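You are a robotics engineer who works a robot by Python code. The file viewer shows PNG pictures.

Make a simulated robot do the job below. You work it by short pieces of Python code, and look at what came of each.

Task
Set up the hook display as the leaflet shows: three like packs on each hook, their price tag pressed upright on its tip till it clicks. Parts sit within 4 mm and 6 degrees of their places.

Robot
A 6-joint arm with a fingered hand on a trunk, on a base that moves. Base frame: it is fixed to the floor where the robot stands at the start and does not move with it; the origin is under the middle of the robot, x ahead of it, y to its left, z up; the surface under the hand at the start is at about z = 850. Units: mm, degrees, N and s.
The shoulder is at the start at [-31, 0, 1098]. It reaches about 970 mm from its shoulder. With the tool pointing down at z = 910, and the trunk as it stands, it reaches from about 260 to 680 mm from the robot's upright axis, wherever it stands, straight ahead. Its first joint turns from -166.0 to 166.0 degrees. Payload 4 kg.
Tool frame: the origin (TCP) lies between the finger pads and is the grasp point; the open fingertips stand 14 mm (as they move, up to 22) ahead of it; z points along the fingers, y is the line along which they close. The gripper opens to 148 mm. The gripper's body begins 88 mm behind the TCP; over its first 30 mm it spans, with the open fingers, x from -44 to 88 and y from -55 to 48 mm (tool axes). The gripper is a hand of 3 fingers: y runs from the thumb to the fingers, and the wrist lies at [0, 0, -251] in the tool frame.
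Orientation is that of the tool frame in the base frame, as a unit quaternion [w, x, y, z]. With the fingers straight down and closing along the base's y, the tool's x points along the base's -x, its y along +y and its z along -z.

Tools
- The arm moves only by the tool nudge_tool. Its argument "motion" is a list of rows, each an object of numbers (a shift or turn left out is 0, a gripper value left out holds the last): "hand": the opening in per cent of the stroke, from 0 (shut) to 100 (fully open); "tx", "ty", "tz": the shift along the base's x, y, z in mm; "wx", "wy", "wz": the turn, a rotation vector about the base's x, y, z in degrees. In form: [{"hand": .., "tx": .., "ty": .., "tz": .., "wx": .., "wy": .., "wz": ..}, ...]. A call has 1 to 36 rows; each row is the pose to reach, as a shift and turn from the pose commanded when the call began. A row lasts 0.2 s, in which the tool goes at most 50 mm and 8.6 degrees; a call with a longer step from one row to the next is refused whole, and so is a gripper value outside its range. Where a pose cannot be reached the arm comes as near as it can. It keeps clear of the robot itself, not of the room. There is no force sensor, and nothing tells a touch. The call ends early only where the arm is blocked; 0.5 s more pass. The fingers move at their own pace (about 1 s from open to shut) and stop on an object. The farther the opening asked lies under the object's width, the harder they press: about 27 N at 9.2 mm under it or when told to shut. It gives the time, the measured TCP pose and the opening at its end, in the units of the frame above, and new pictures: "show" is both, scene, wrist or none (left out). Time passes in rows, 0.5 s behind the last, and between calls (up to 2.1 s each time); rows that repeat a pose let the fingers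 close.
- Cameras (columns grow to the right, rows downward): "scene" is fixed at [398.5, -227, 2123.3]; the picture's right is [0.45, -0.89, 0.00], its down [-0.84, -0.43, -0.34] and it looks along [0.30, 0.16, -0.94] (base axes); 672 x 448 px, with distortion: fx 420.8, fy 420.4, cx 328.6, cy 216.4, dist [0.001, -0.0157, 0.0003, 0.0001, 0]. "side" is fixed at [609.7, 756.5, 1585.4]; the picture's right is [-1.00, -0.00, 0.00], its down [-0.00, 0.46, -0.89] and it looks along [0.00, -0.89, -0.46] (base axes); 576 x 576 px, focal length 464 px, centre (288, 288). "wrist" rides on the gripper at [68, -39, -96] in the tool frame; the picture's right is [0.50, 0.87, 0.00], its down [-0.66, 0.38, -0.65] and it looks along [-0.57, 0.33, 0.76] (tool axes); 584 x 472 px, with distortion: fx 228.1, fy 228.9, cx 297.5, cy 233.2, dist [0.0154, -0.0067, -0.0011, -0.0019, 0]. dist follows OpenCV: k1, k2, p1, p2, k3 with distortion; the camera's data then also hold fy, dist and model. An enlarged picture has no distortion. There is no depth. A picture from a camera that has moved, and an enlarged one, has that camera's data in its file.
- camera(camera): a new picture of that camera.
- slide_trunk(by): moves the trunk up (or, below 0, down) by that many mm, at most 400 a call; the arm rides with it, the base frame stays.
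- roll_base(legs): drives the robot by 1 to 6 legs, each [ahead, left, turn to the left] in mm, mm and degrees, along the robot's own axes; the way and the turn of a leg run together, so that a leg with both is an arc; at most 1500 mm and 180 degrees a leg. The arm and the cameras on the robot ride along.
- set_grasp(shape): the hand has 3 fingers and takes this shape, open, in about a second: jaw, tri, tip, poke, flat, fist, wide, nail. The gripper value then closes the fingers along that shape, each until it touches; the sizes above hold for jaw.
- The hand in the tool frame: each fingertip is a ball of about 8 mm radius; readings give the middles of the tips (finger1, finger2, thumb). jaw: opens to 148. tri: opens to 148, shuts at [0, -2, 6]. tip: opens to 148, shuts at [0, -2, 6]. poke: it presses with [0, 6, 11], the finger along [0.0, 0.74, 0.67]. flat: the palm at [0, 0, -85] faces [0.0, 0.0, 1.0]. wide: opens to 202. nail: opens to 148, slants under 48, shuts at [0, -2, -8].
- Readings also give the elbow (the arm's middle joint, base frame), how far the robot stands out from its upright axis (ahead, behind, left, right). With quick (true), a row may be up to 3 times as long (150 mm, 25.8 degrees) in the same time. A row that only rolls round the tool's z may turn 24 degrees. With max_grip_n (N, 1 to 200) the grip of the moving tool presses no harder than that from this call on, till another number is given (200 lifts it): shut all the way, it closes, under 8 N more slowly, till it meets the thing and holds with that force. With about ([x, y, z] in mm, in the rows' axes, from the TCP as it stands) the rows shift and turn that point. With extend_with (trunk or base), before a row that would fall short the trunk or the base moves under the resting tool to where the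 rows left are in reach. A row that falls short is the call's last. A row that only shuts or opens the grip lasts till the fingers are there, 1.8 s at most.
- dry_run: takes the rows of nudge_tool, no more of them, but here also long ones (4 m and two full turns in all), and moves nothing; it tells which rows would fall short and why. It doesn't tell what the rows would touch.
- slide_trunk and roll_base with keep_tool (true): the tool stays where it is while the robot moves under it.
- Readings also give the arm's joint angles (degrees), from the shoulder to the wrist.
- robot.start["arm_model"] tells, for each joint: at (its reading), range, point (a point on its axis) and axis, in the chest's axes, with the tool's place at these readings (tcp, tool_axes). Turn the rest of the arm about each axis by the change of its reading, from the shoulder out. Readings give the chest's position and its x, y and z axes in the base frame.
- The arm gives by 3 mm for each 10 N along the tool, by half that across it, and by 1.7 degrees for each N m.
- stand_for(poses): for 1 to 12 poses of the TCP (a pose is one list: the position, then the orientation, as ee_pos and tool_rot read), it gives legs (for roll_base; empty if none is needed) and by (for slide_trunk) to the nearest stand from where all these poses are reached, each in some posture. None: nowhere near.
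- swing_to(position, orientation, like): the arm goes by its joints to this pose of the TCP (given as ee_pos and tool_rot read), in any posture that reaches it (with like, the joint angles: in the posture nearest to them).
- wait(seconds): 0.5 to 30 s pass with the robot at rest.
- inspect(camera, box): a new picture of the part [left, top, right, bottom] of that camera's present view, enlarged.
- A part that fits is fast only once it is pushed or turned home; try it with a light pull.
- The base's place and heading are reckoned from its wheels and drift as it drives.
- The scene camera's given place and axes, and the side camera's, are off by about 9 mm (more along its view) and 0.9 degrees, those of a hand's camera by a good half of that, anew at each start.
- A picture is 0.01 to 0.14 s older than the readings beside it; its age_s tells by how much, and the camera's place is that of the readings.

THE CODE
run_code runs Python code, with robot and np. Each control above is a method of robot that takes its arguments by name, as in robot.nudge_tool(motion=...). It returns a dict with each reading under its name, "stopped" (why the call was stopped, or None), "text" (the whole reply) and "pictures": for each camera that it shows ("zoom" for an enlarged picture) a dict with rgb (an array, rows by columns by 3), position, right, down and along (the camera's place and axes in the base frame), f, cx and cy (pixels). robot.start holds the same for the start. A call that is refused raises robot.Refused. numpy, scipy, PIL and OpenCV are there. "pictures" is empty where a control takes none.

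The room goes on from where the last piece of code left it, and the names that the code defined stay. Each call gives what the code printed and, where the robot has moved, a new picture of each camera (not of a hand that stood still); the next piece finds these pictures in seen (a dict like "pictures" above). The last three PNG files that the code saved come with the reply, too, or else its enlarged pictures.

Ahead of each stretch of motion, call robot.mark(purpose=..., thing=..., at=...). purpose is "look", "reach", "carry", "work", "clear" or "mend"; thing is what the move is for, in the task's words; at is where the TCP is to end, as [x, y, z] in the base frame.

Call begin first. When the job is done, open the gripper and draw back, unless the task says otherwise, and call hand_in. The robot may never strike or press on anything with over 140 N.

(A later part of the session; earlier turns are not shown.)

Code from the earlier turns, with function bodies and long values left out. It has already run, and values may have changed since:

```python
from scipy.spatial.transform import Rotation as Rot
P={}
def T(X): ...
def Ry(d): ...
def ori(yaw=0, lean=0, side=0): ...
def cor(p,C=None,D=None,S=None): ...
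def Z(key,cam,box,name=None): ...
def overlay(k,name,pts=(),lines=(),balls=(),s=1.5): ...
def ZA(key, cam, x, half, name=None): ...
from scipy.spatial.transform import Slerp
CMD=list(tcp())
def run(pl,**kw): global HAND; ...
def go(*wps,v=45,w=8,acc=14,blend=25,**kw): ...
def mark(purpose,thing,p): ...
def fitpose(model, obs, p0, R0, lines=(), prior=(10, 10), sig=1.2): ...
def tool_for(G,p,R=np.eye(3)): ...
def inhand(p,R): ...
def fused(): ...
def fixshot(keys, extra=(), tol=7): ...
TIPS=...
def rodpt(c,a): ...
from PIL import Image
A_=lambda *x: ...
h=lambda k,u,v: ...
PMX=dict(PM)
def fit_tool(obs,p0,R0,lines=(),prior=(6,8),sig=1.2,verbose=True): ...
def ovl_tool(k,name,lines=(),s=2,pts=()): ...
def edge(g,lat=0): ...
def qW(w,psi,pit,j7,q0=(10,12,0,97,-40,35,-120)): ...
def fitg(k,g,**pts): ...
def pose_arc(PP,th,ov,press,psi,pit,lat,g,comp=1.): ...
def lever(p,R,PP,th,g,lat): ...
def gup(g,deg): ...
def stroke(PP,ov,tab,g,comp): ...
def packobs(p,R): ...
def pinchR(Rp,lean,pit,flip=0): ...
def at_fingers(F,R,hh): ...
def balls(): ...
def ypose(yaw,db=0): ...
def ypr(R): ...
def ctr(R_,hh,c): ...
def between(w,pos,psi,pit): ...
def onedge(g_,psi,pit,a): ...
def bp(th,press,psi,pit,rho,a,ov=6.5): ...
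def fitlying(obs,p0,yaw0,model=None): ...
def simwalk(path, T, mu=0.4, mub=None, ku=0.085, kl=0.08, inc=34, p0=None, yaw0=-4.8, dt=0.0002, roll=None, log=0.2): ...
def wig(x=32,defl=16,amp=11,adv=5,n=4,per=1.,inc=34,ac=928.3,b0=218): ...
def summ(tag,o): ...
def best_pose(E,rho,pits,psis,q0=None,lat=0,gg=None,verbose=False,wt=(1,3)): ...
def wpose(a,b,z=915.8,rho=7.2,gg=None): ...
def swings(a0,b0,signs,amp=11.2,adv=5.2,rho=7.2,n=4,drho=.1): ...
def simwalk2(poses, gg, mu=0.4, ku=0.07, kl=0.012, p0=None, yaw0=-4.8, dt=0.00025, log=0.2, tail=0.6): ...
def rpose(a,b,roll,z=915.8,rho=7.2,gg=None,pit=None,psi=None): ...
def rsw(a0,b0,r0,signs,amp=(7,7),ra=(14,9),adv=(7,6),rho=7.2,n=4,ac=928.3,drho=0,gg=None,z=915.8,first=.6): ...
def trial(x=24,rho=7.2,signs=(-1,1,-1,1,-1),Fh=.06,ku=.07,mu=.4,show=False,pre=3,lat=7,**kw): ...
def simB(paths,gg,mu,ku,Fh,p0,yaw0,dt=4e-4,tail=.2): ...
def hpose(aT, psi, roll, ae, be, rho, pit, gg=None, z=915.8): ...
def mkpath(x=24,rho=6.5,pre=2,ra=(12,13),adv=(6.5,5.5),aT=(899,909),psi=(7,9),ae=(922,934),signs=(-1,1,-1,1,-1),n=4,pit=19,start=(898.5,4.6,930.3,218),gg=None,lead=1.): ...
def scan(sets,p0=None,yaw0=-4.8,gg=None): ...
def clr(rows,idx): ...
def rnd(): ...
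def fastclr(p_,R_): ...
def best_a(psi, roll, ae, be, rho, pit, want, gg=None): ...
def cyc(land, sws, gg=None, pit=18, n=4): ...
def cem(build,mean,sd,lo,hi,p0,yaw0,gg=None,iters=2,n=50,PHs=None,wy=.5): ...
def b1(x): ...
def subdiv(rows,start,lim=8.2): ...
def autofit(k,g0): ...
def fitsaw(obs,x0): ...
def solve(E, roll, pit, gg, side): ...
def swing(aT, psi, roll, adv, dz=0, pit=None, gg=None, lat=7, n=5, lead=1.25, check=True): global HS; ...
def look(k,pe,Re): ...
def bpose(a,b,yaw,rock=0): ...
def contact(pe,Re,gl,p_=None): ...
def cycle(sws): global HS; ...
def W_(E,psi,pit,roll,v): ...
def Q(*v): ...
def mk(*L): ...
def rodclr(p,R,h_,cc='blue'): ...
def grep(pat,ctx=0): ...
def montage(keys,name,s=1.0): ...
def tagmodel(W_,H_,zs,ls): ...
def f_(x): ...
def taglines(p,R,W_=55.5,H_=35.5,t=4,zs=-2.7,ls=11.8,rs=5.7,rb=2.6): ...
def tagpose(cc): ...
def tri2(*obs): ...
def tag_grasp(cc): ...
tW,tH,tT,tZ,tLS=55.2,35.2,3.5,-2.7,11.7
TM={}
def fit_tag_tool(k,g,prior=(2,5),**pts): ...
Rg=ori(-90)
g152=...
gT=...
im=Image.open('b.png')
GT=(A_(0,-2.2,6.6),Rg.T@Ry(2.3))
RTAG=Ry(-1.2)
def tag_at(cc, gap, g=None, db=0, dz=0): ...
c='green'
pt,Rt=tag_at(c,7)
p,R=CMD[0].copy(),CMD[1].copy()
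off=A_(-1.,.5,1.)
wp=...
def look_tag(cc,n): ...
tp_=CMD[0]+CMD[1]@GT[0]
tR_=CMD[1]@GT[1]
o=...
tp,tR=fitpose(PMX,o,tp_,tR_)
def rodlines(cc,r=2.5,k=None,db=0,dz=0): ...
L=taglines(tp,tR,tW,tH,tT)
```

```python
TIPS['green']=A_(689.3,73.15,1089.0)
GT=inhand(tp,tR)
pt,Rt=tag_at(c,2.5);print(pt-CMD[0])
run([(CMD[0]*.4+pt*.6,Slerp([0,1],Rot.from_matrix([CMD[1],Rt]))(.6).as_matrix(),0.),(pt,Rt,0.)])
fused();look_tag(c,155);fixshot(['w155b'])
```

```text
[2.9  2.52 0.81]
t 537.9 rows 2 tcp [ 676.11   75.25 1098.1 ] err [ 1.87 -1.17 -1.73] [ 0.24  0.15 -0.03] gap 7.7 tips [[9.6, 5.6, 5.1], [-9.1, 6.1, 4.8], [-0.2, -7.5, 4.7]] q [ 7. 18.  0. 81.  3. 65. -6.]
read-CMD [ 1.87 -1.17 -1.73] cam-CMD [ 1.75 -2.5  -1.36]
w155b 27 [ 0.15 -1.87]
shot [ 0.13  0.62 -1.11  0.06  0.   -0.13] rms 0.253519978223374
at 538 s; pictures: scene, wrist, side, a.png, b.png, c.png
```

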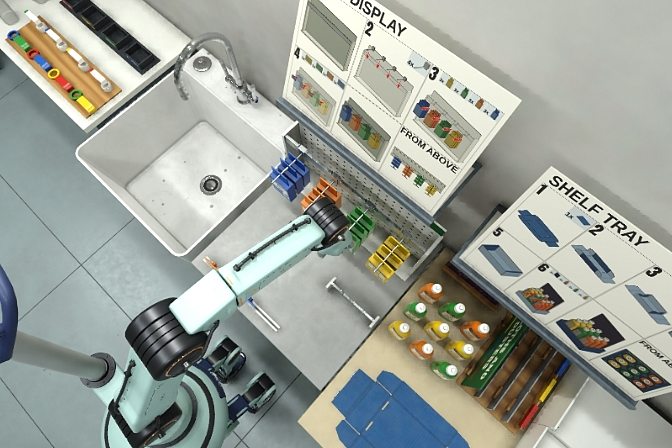

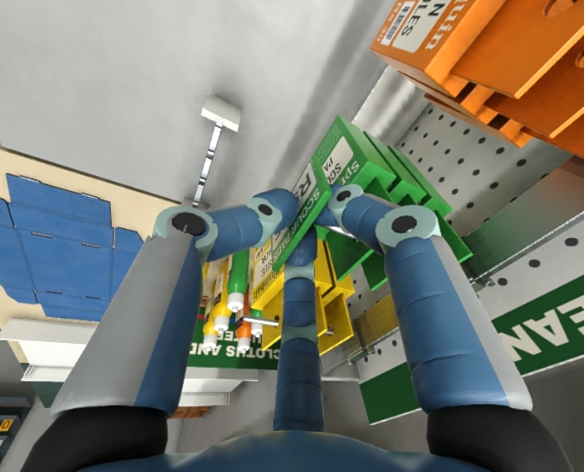

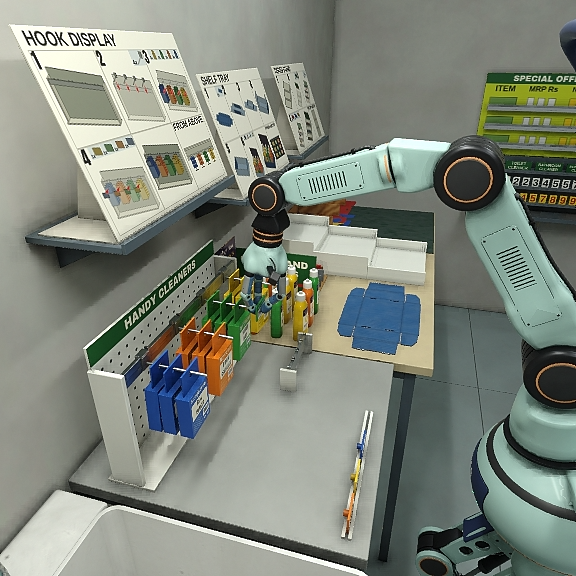

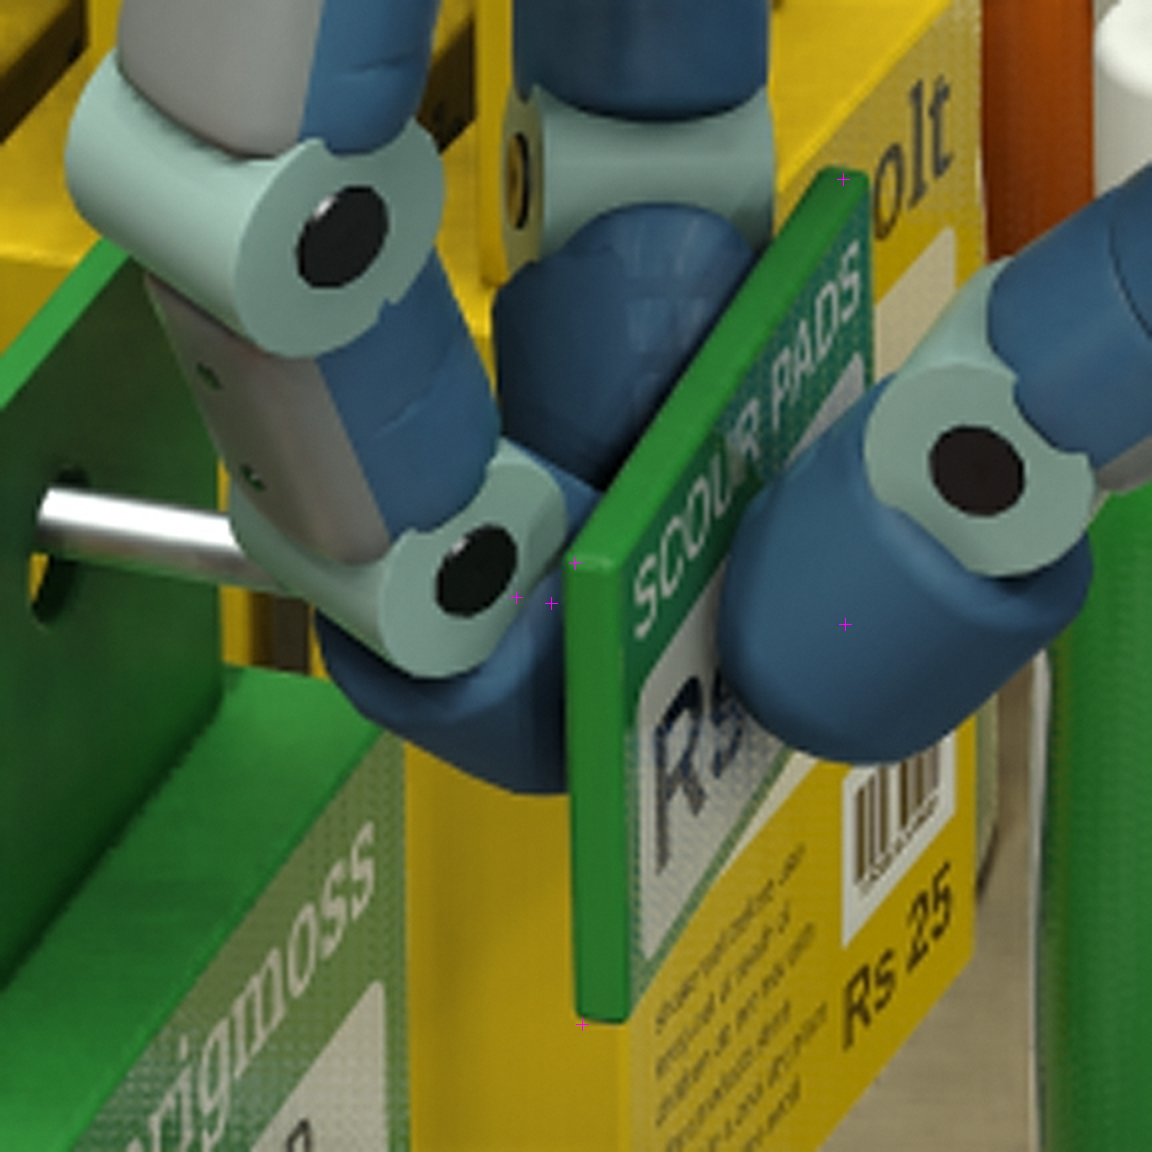

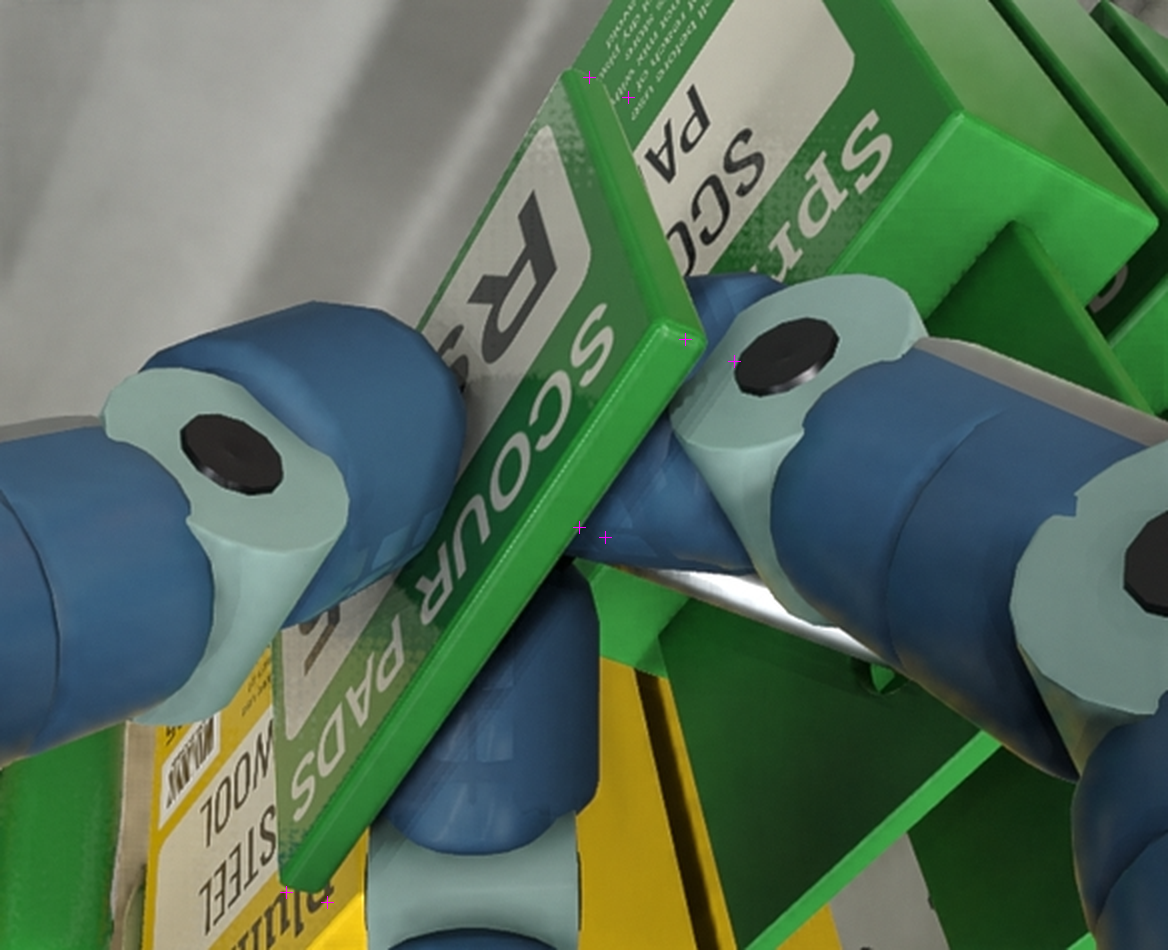

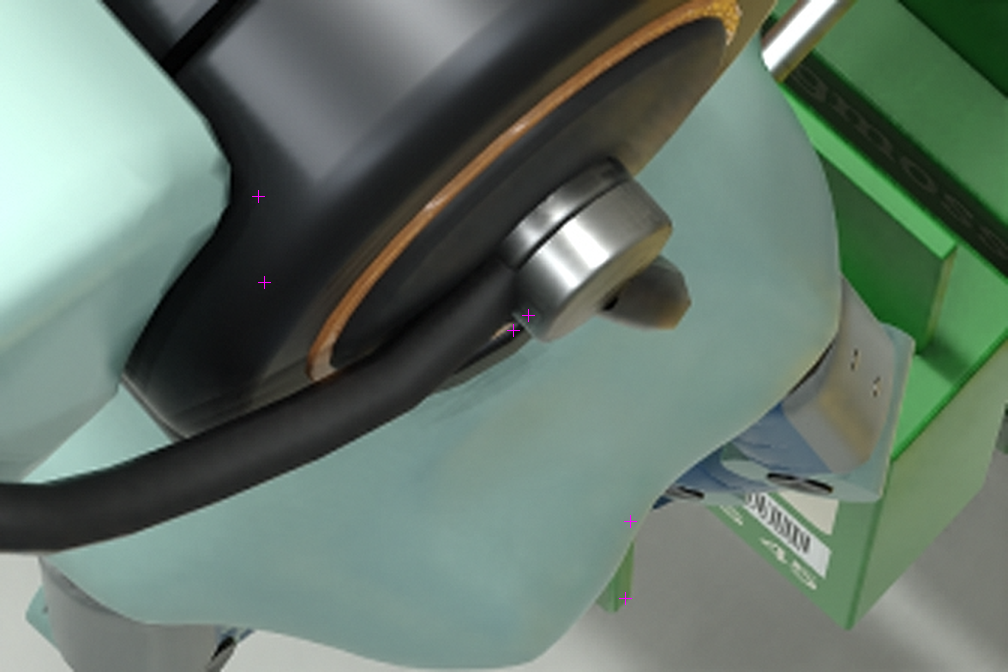

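```python
def fit_tag(n,sd,w,scn=None,show=True):
    tp_=CMD[0]+CMD[1]@GT[0];tR_=CMD[1]@GT[1]
    o=mk(('w%d'%n,2,{'t'+k:v for k,v in w.items()}),('sd%d'%n,2,{'t'+k:v for k,v in sd.items()}),('sc%d'%n,1.5,{'t'+k:v for k,v in (scn or {}).items()}))
    tp,tR=fitpose(PMX,o,tp_,tR_);L=taglines(tp,tR,tW,tH,tT);se=tp+tR@A_(tLS,0,tZ)
    print('SE',se,'- rod',se-rodpt(c,se[0]),'gap',TIPS[c][0]-se[0])
    if show: overlay('sd%d'%n,'a.png',lines=L+rodlines(c,k='sd%d'%n),s=2);overlay('w%d'%n,'b.png',lines=L+rodlines(c,k='w%d'%n),s=2);overlay('sc%d'%n,'c.png',lines=L+rodlines(c,k='sc%d'%n),s=1.5)
    return tp,tR
tp,tR=fit_tag(155,dict(TL=(592,563),TR=(845,170),BL=(603,1019)),dict(FTL=(661,321),RTL=(706,343),FTR=(281,881),RTR=(321,894),FBL=(569,67)),dict(FBR=(615,613)))
```

```text
fit [ 674.15   73.05 1091.77] rot [-0.44 -1.27  0.99] rms 1.12557353069932 sd [0.11 0.14 0.18 0.21 0.27 0.19]
SE [ 685.91   73.23 1089.33] - rod [0.   0.08 0.4 ] gap 3.3903586645550376
at 538 s; pictures: a.png, b.png, c.png
```

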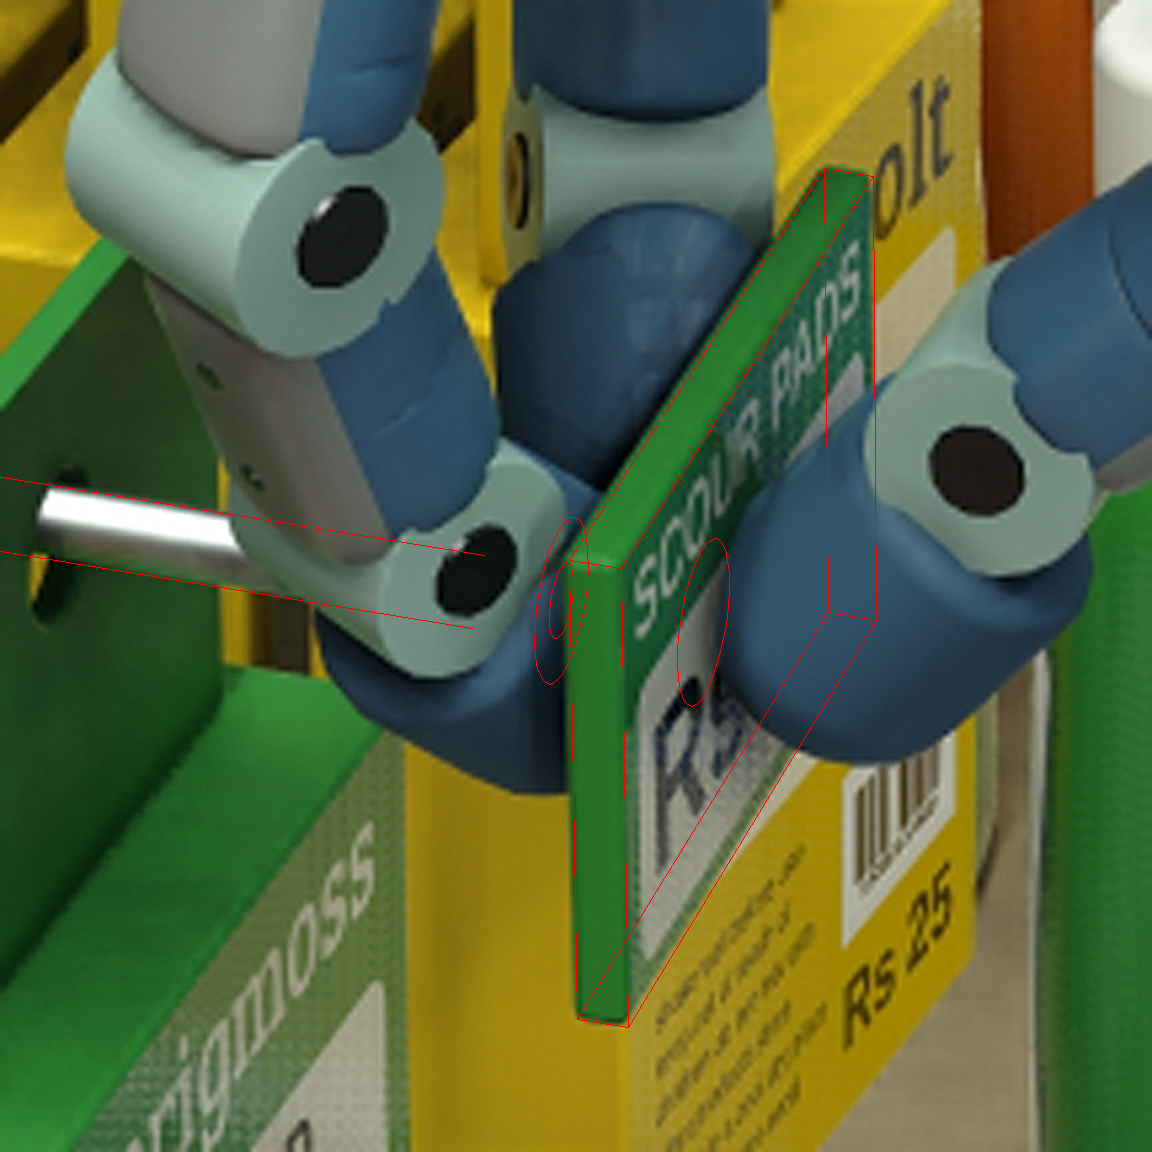

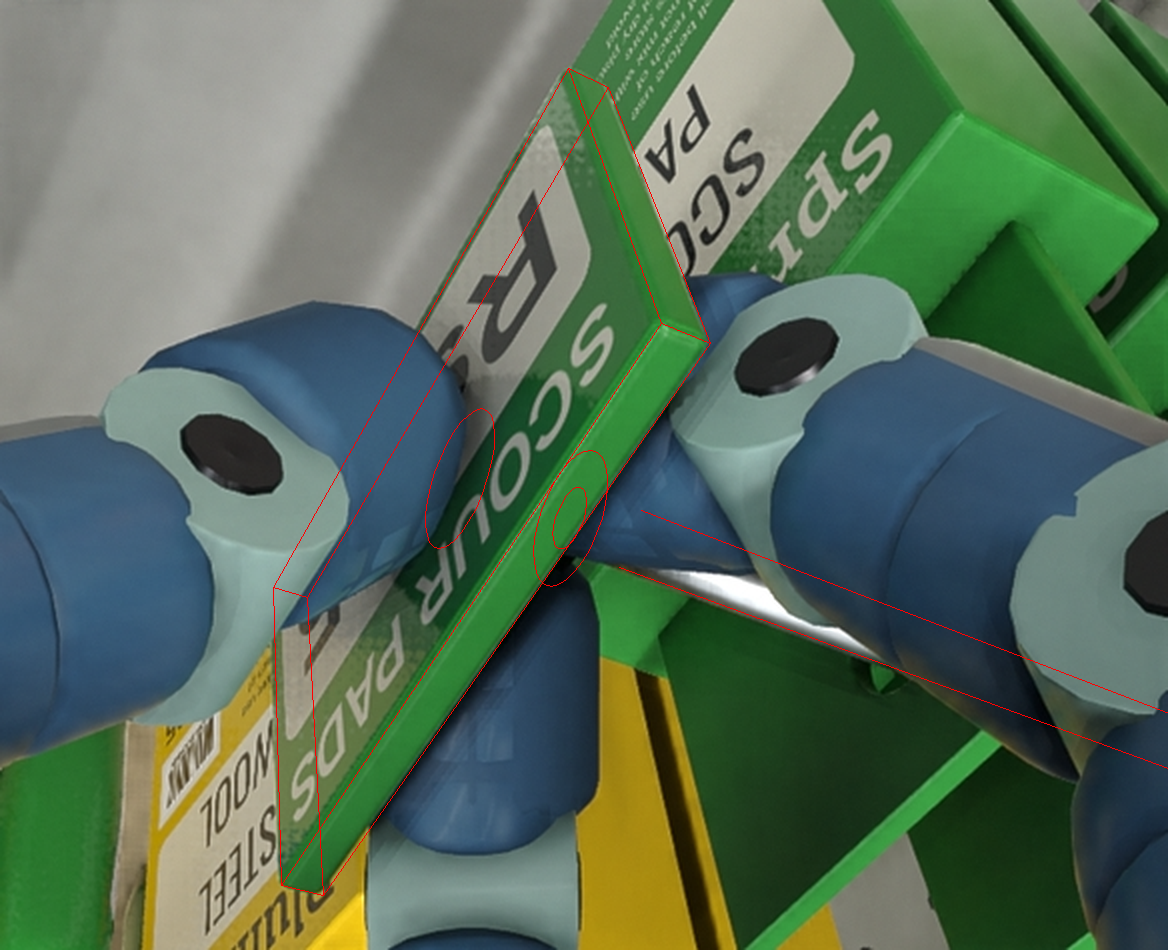

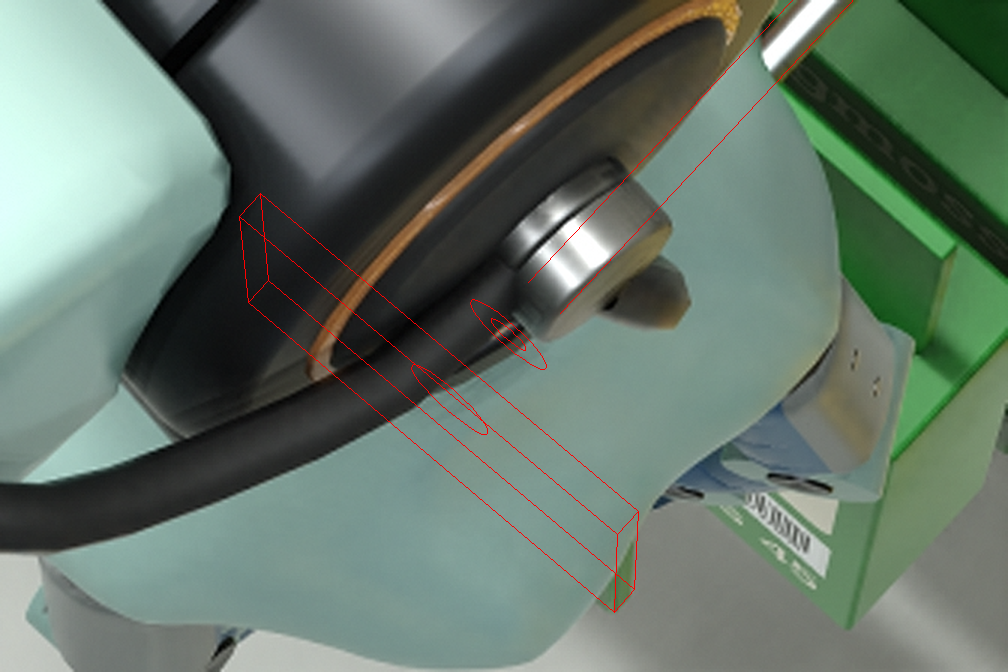

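```python
GT=inhand(tp,tR);U=A_(1,0,.021)
p0,R0=CMD[0].copy(),CMD[1].copy();PS=p0.copy();GAP0=3.39
mark('work','green price tag',p0+U*13)
run([(p0+U*d+[0,0,-.2],R0,0.) for d in (2.2,4.4,6.6,8.4)])
fused();look_tag(c,156);fixshot(['w156b'])
```

```text
t 539.1 rows 4 tcp [ 684.93   76.31 1098.3 ] err [ 2.29 -0.11 -1.5 ] [ 0.15  0.22 -0.04] gap 7.7 tips [[9.6, 5.6, 5.1], [-9.9, 6.2, 4.9], [-0.2, -7.5, 4.7]] q [ 6. 19.  0. 79.  2. 66. -6.]
read-CMD [ 2.29 -0.11 -1.5 ] cam-CMD [ 2.66 -1.53 -0.79]
w156b 29 [-0.52  0.22]
shot [-0.49 -0.32 -1.21 -0.04  0.02 -0.11] rms 0.2993923074181788
at 539 s; pictures: scene, wrist, side, a.png, b.png, c.png
```

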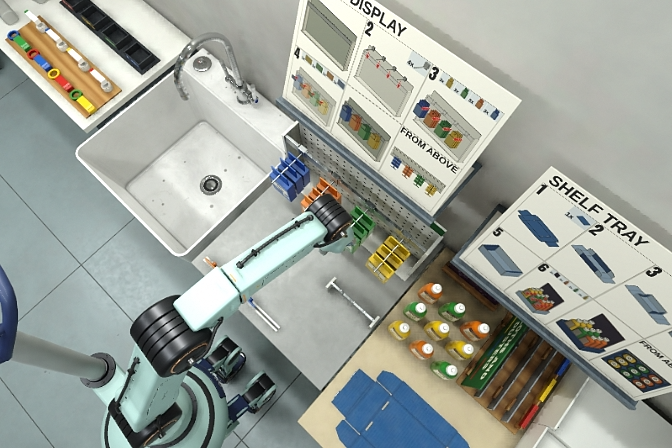

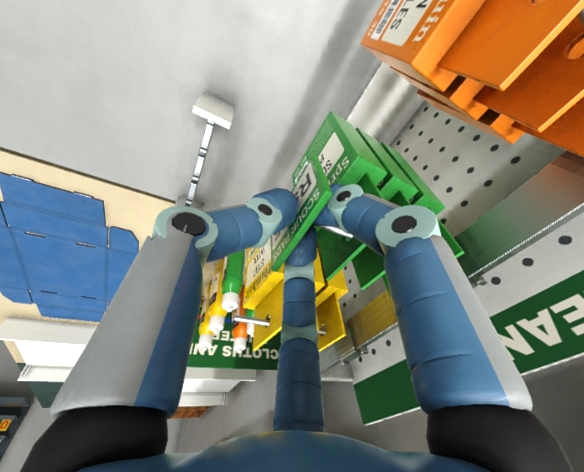

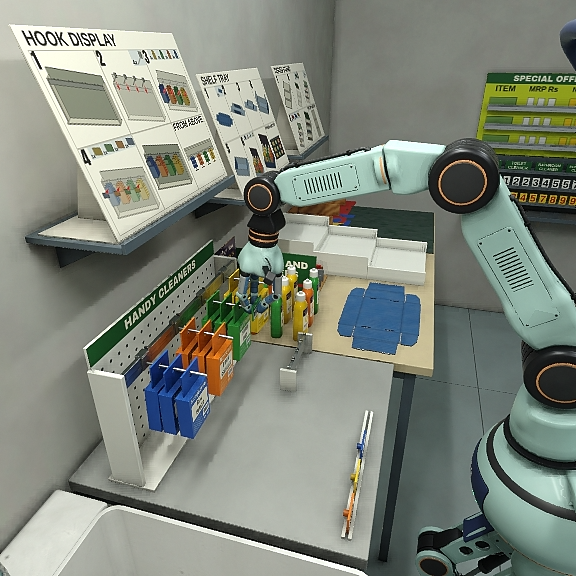

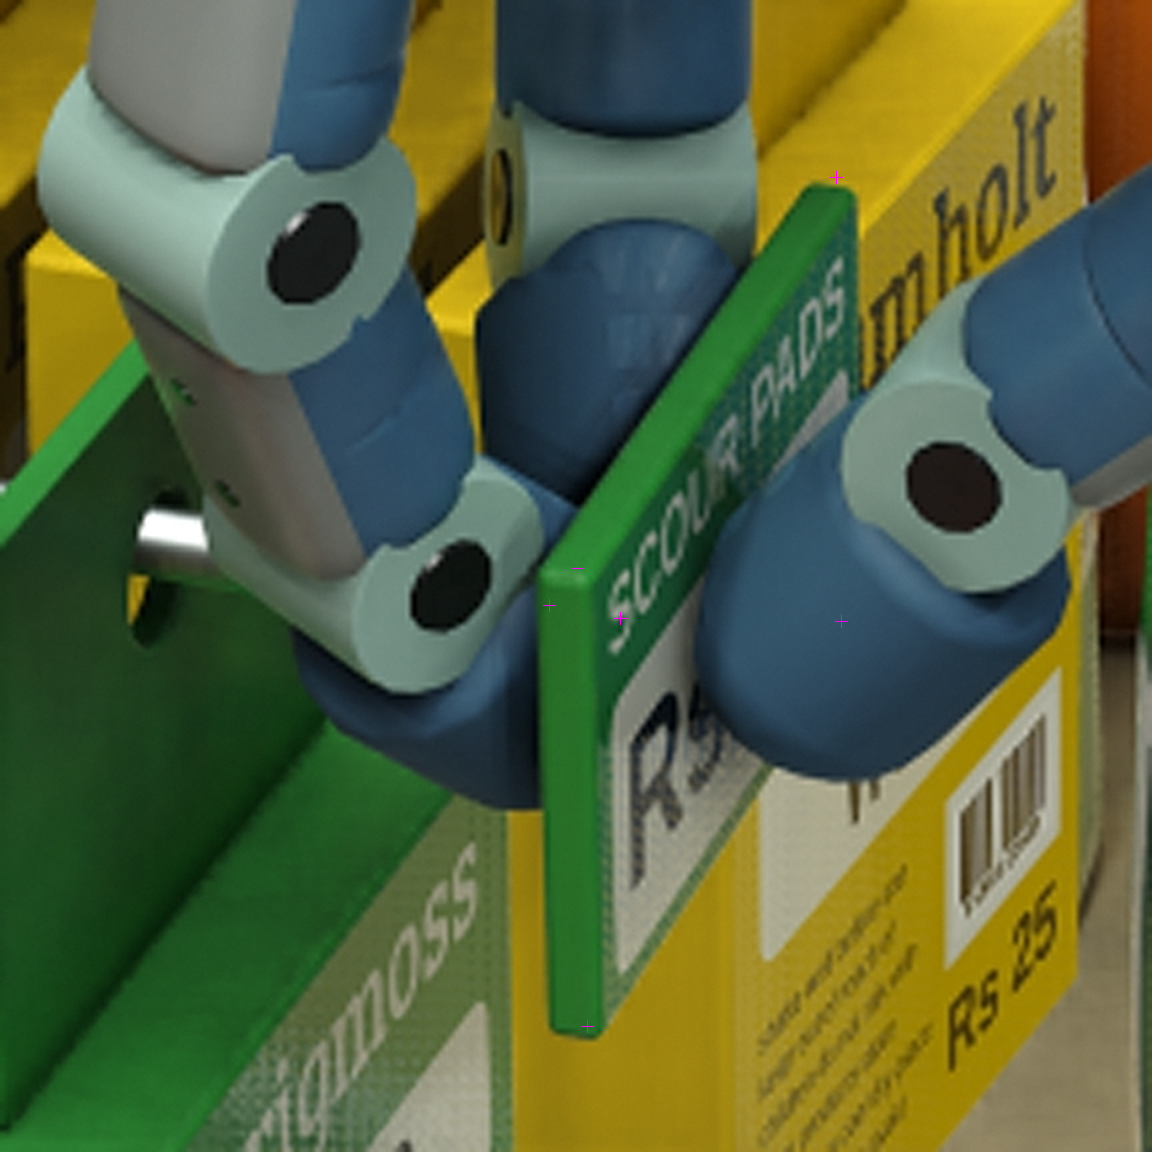

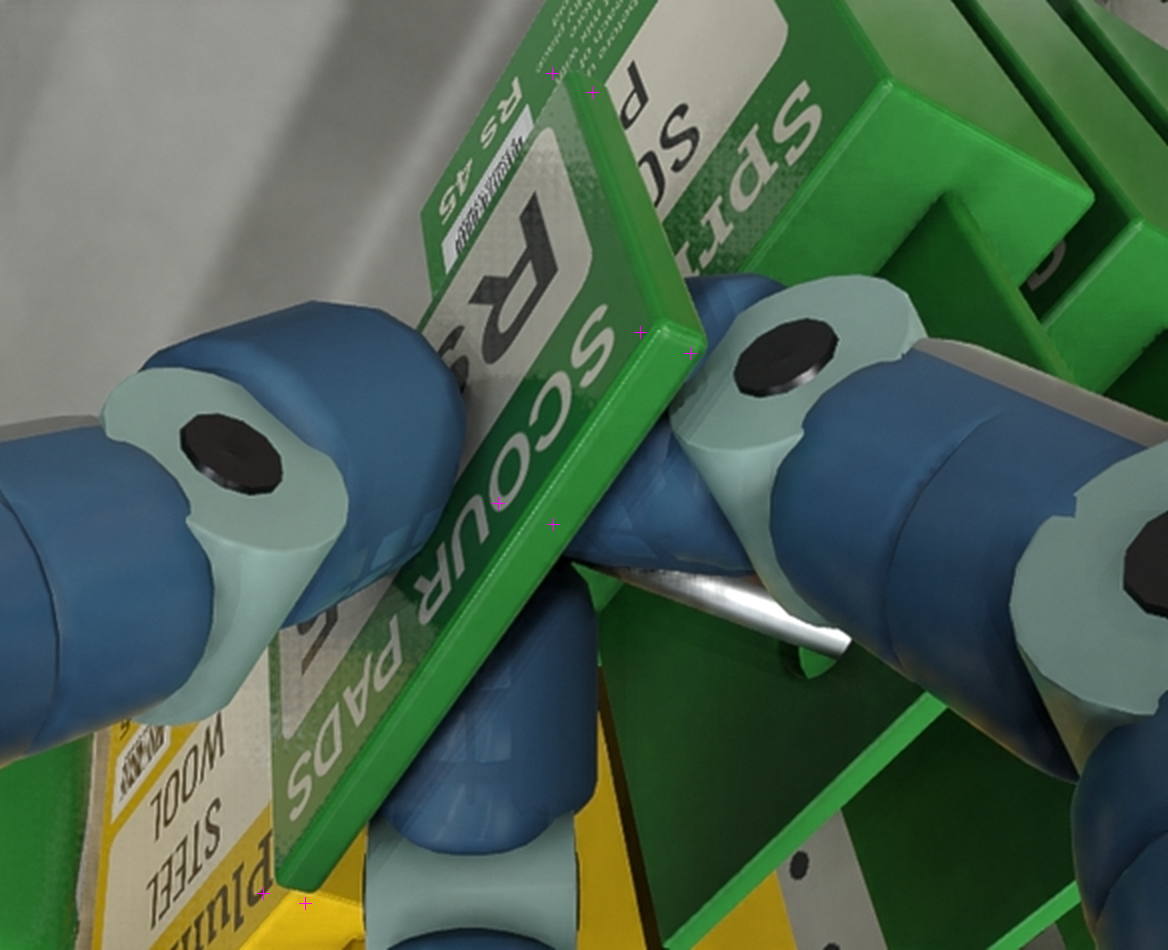

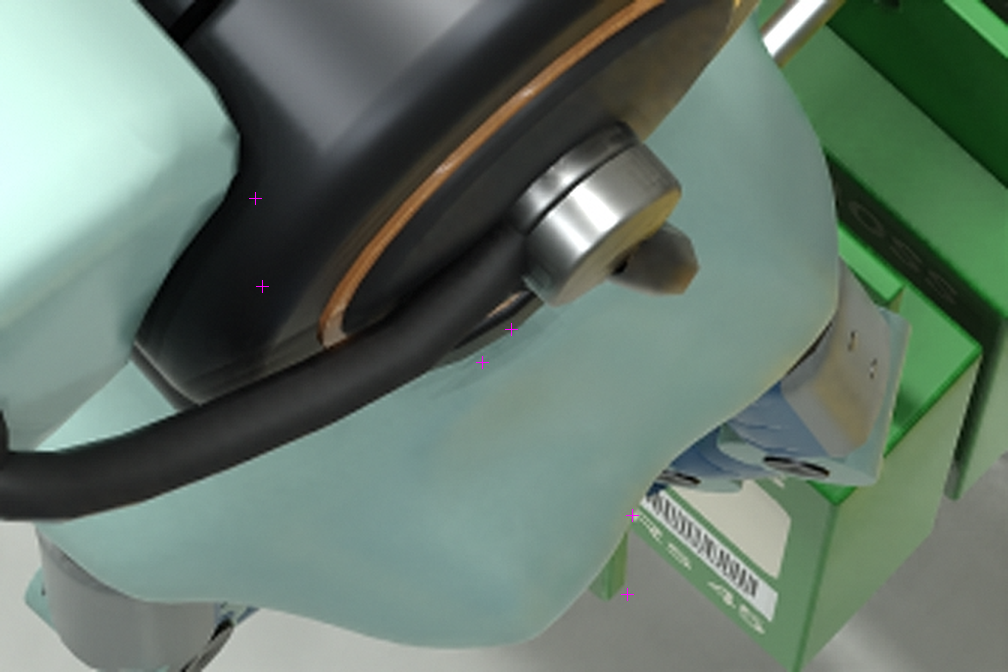

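```python
tp,tR=fit_tag(156,dict(TL=(565,573),TR=(830,187),BL=(575,1034)),dict(FTL=(662,323),RTL=(707,345),FTR=(274,879),RTR=(314,892),FBL=(570,69)),dict(FBR=(609,603)))
```

```text
fit [ 682.53   74.3  1091.56] rot [-0.4  -1.42  0.27] rms 1.4467573995447216 sd [0.13 0.17 0.23 0.26 0.28 0.21]
SE [ 694.29   74.34 1089.15] - rod [0.   1.19 0.04] gap -4.988507295271802
at 539 s; pictures: a.png, b.png, c.png
```

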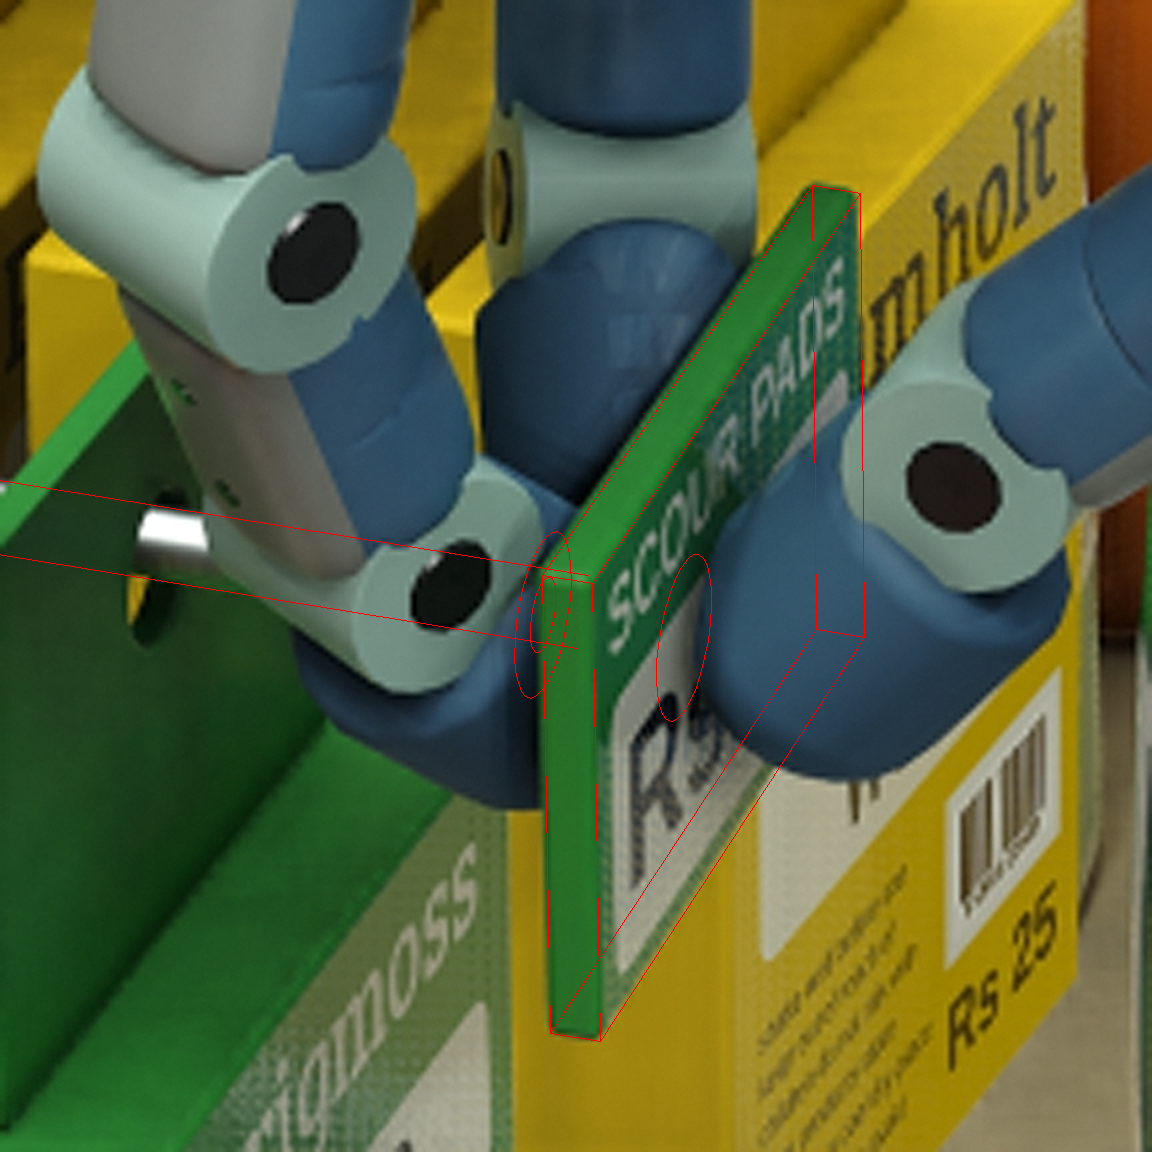

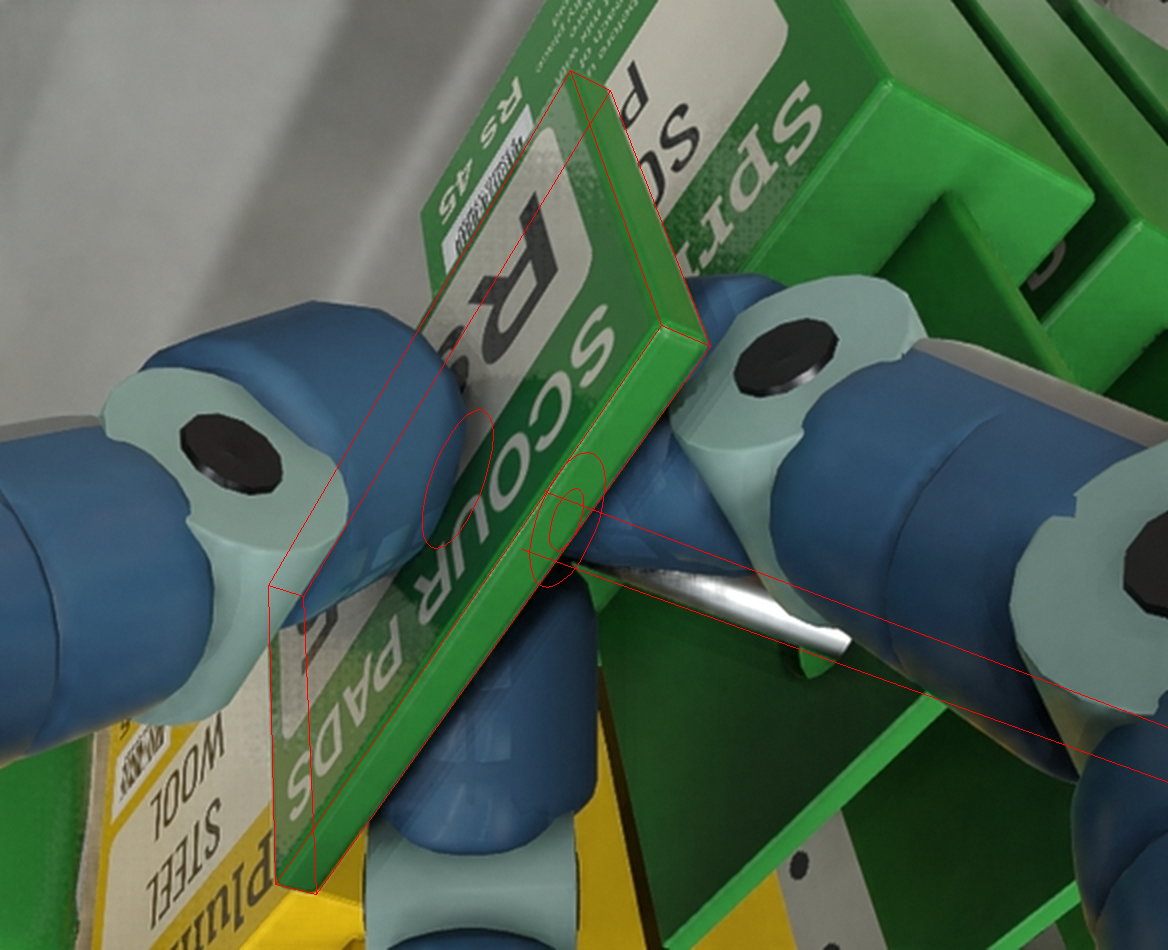

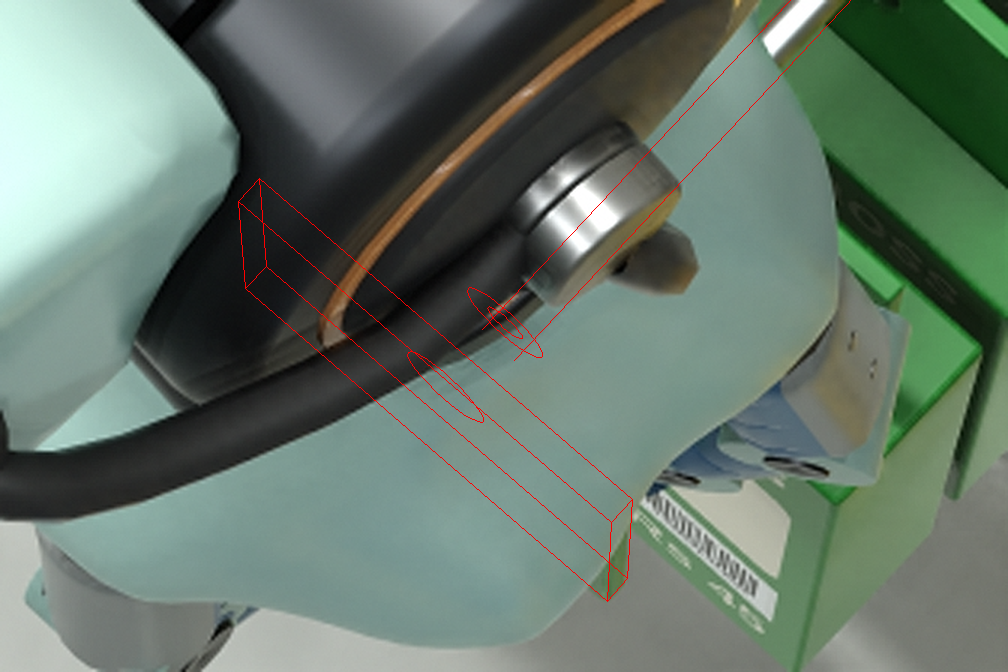

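```python
run([(PS+U*d+[0,-.7,-.2],R0,0.) for d in (10.4,12.2,13.9,15.4)])
fused();look_tag(c,157);fixshot(['w157b'])
```

```text
t 540.1 rows 4 tcp [ 688.99   75.82 1096.9 ] err [-0.66  0.09 -3.05] [ 0.22  0.31 -0.03] gap 8.1 tips [[8.5, 4.2, 5.1], [-9.2, 5.1, 4.1], [-0.2, -10.7, 4.5]] q [ 7. 20.  0. 77.  2. 67. -6.]
read-CMD [-0.66  0.09 -3.05] cam-CMD [ 0.45 -3.36 -1.9 ]
w157b 30 [-1.8   0.02]
shot [ 0.16 -0.84 -2.55  0.    0.05 -0.02] rms 0.40367560667564206
at 540 s; pictures: scene, wrist, side, a.png, b.png, c.png
```

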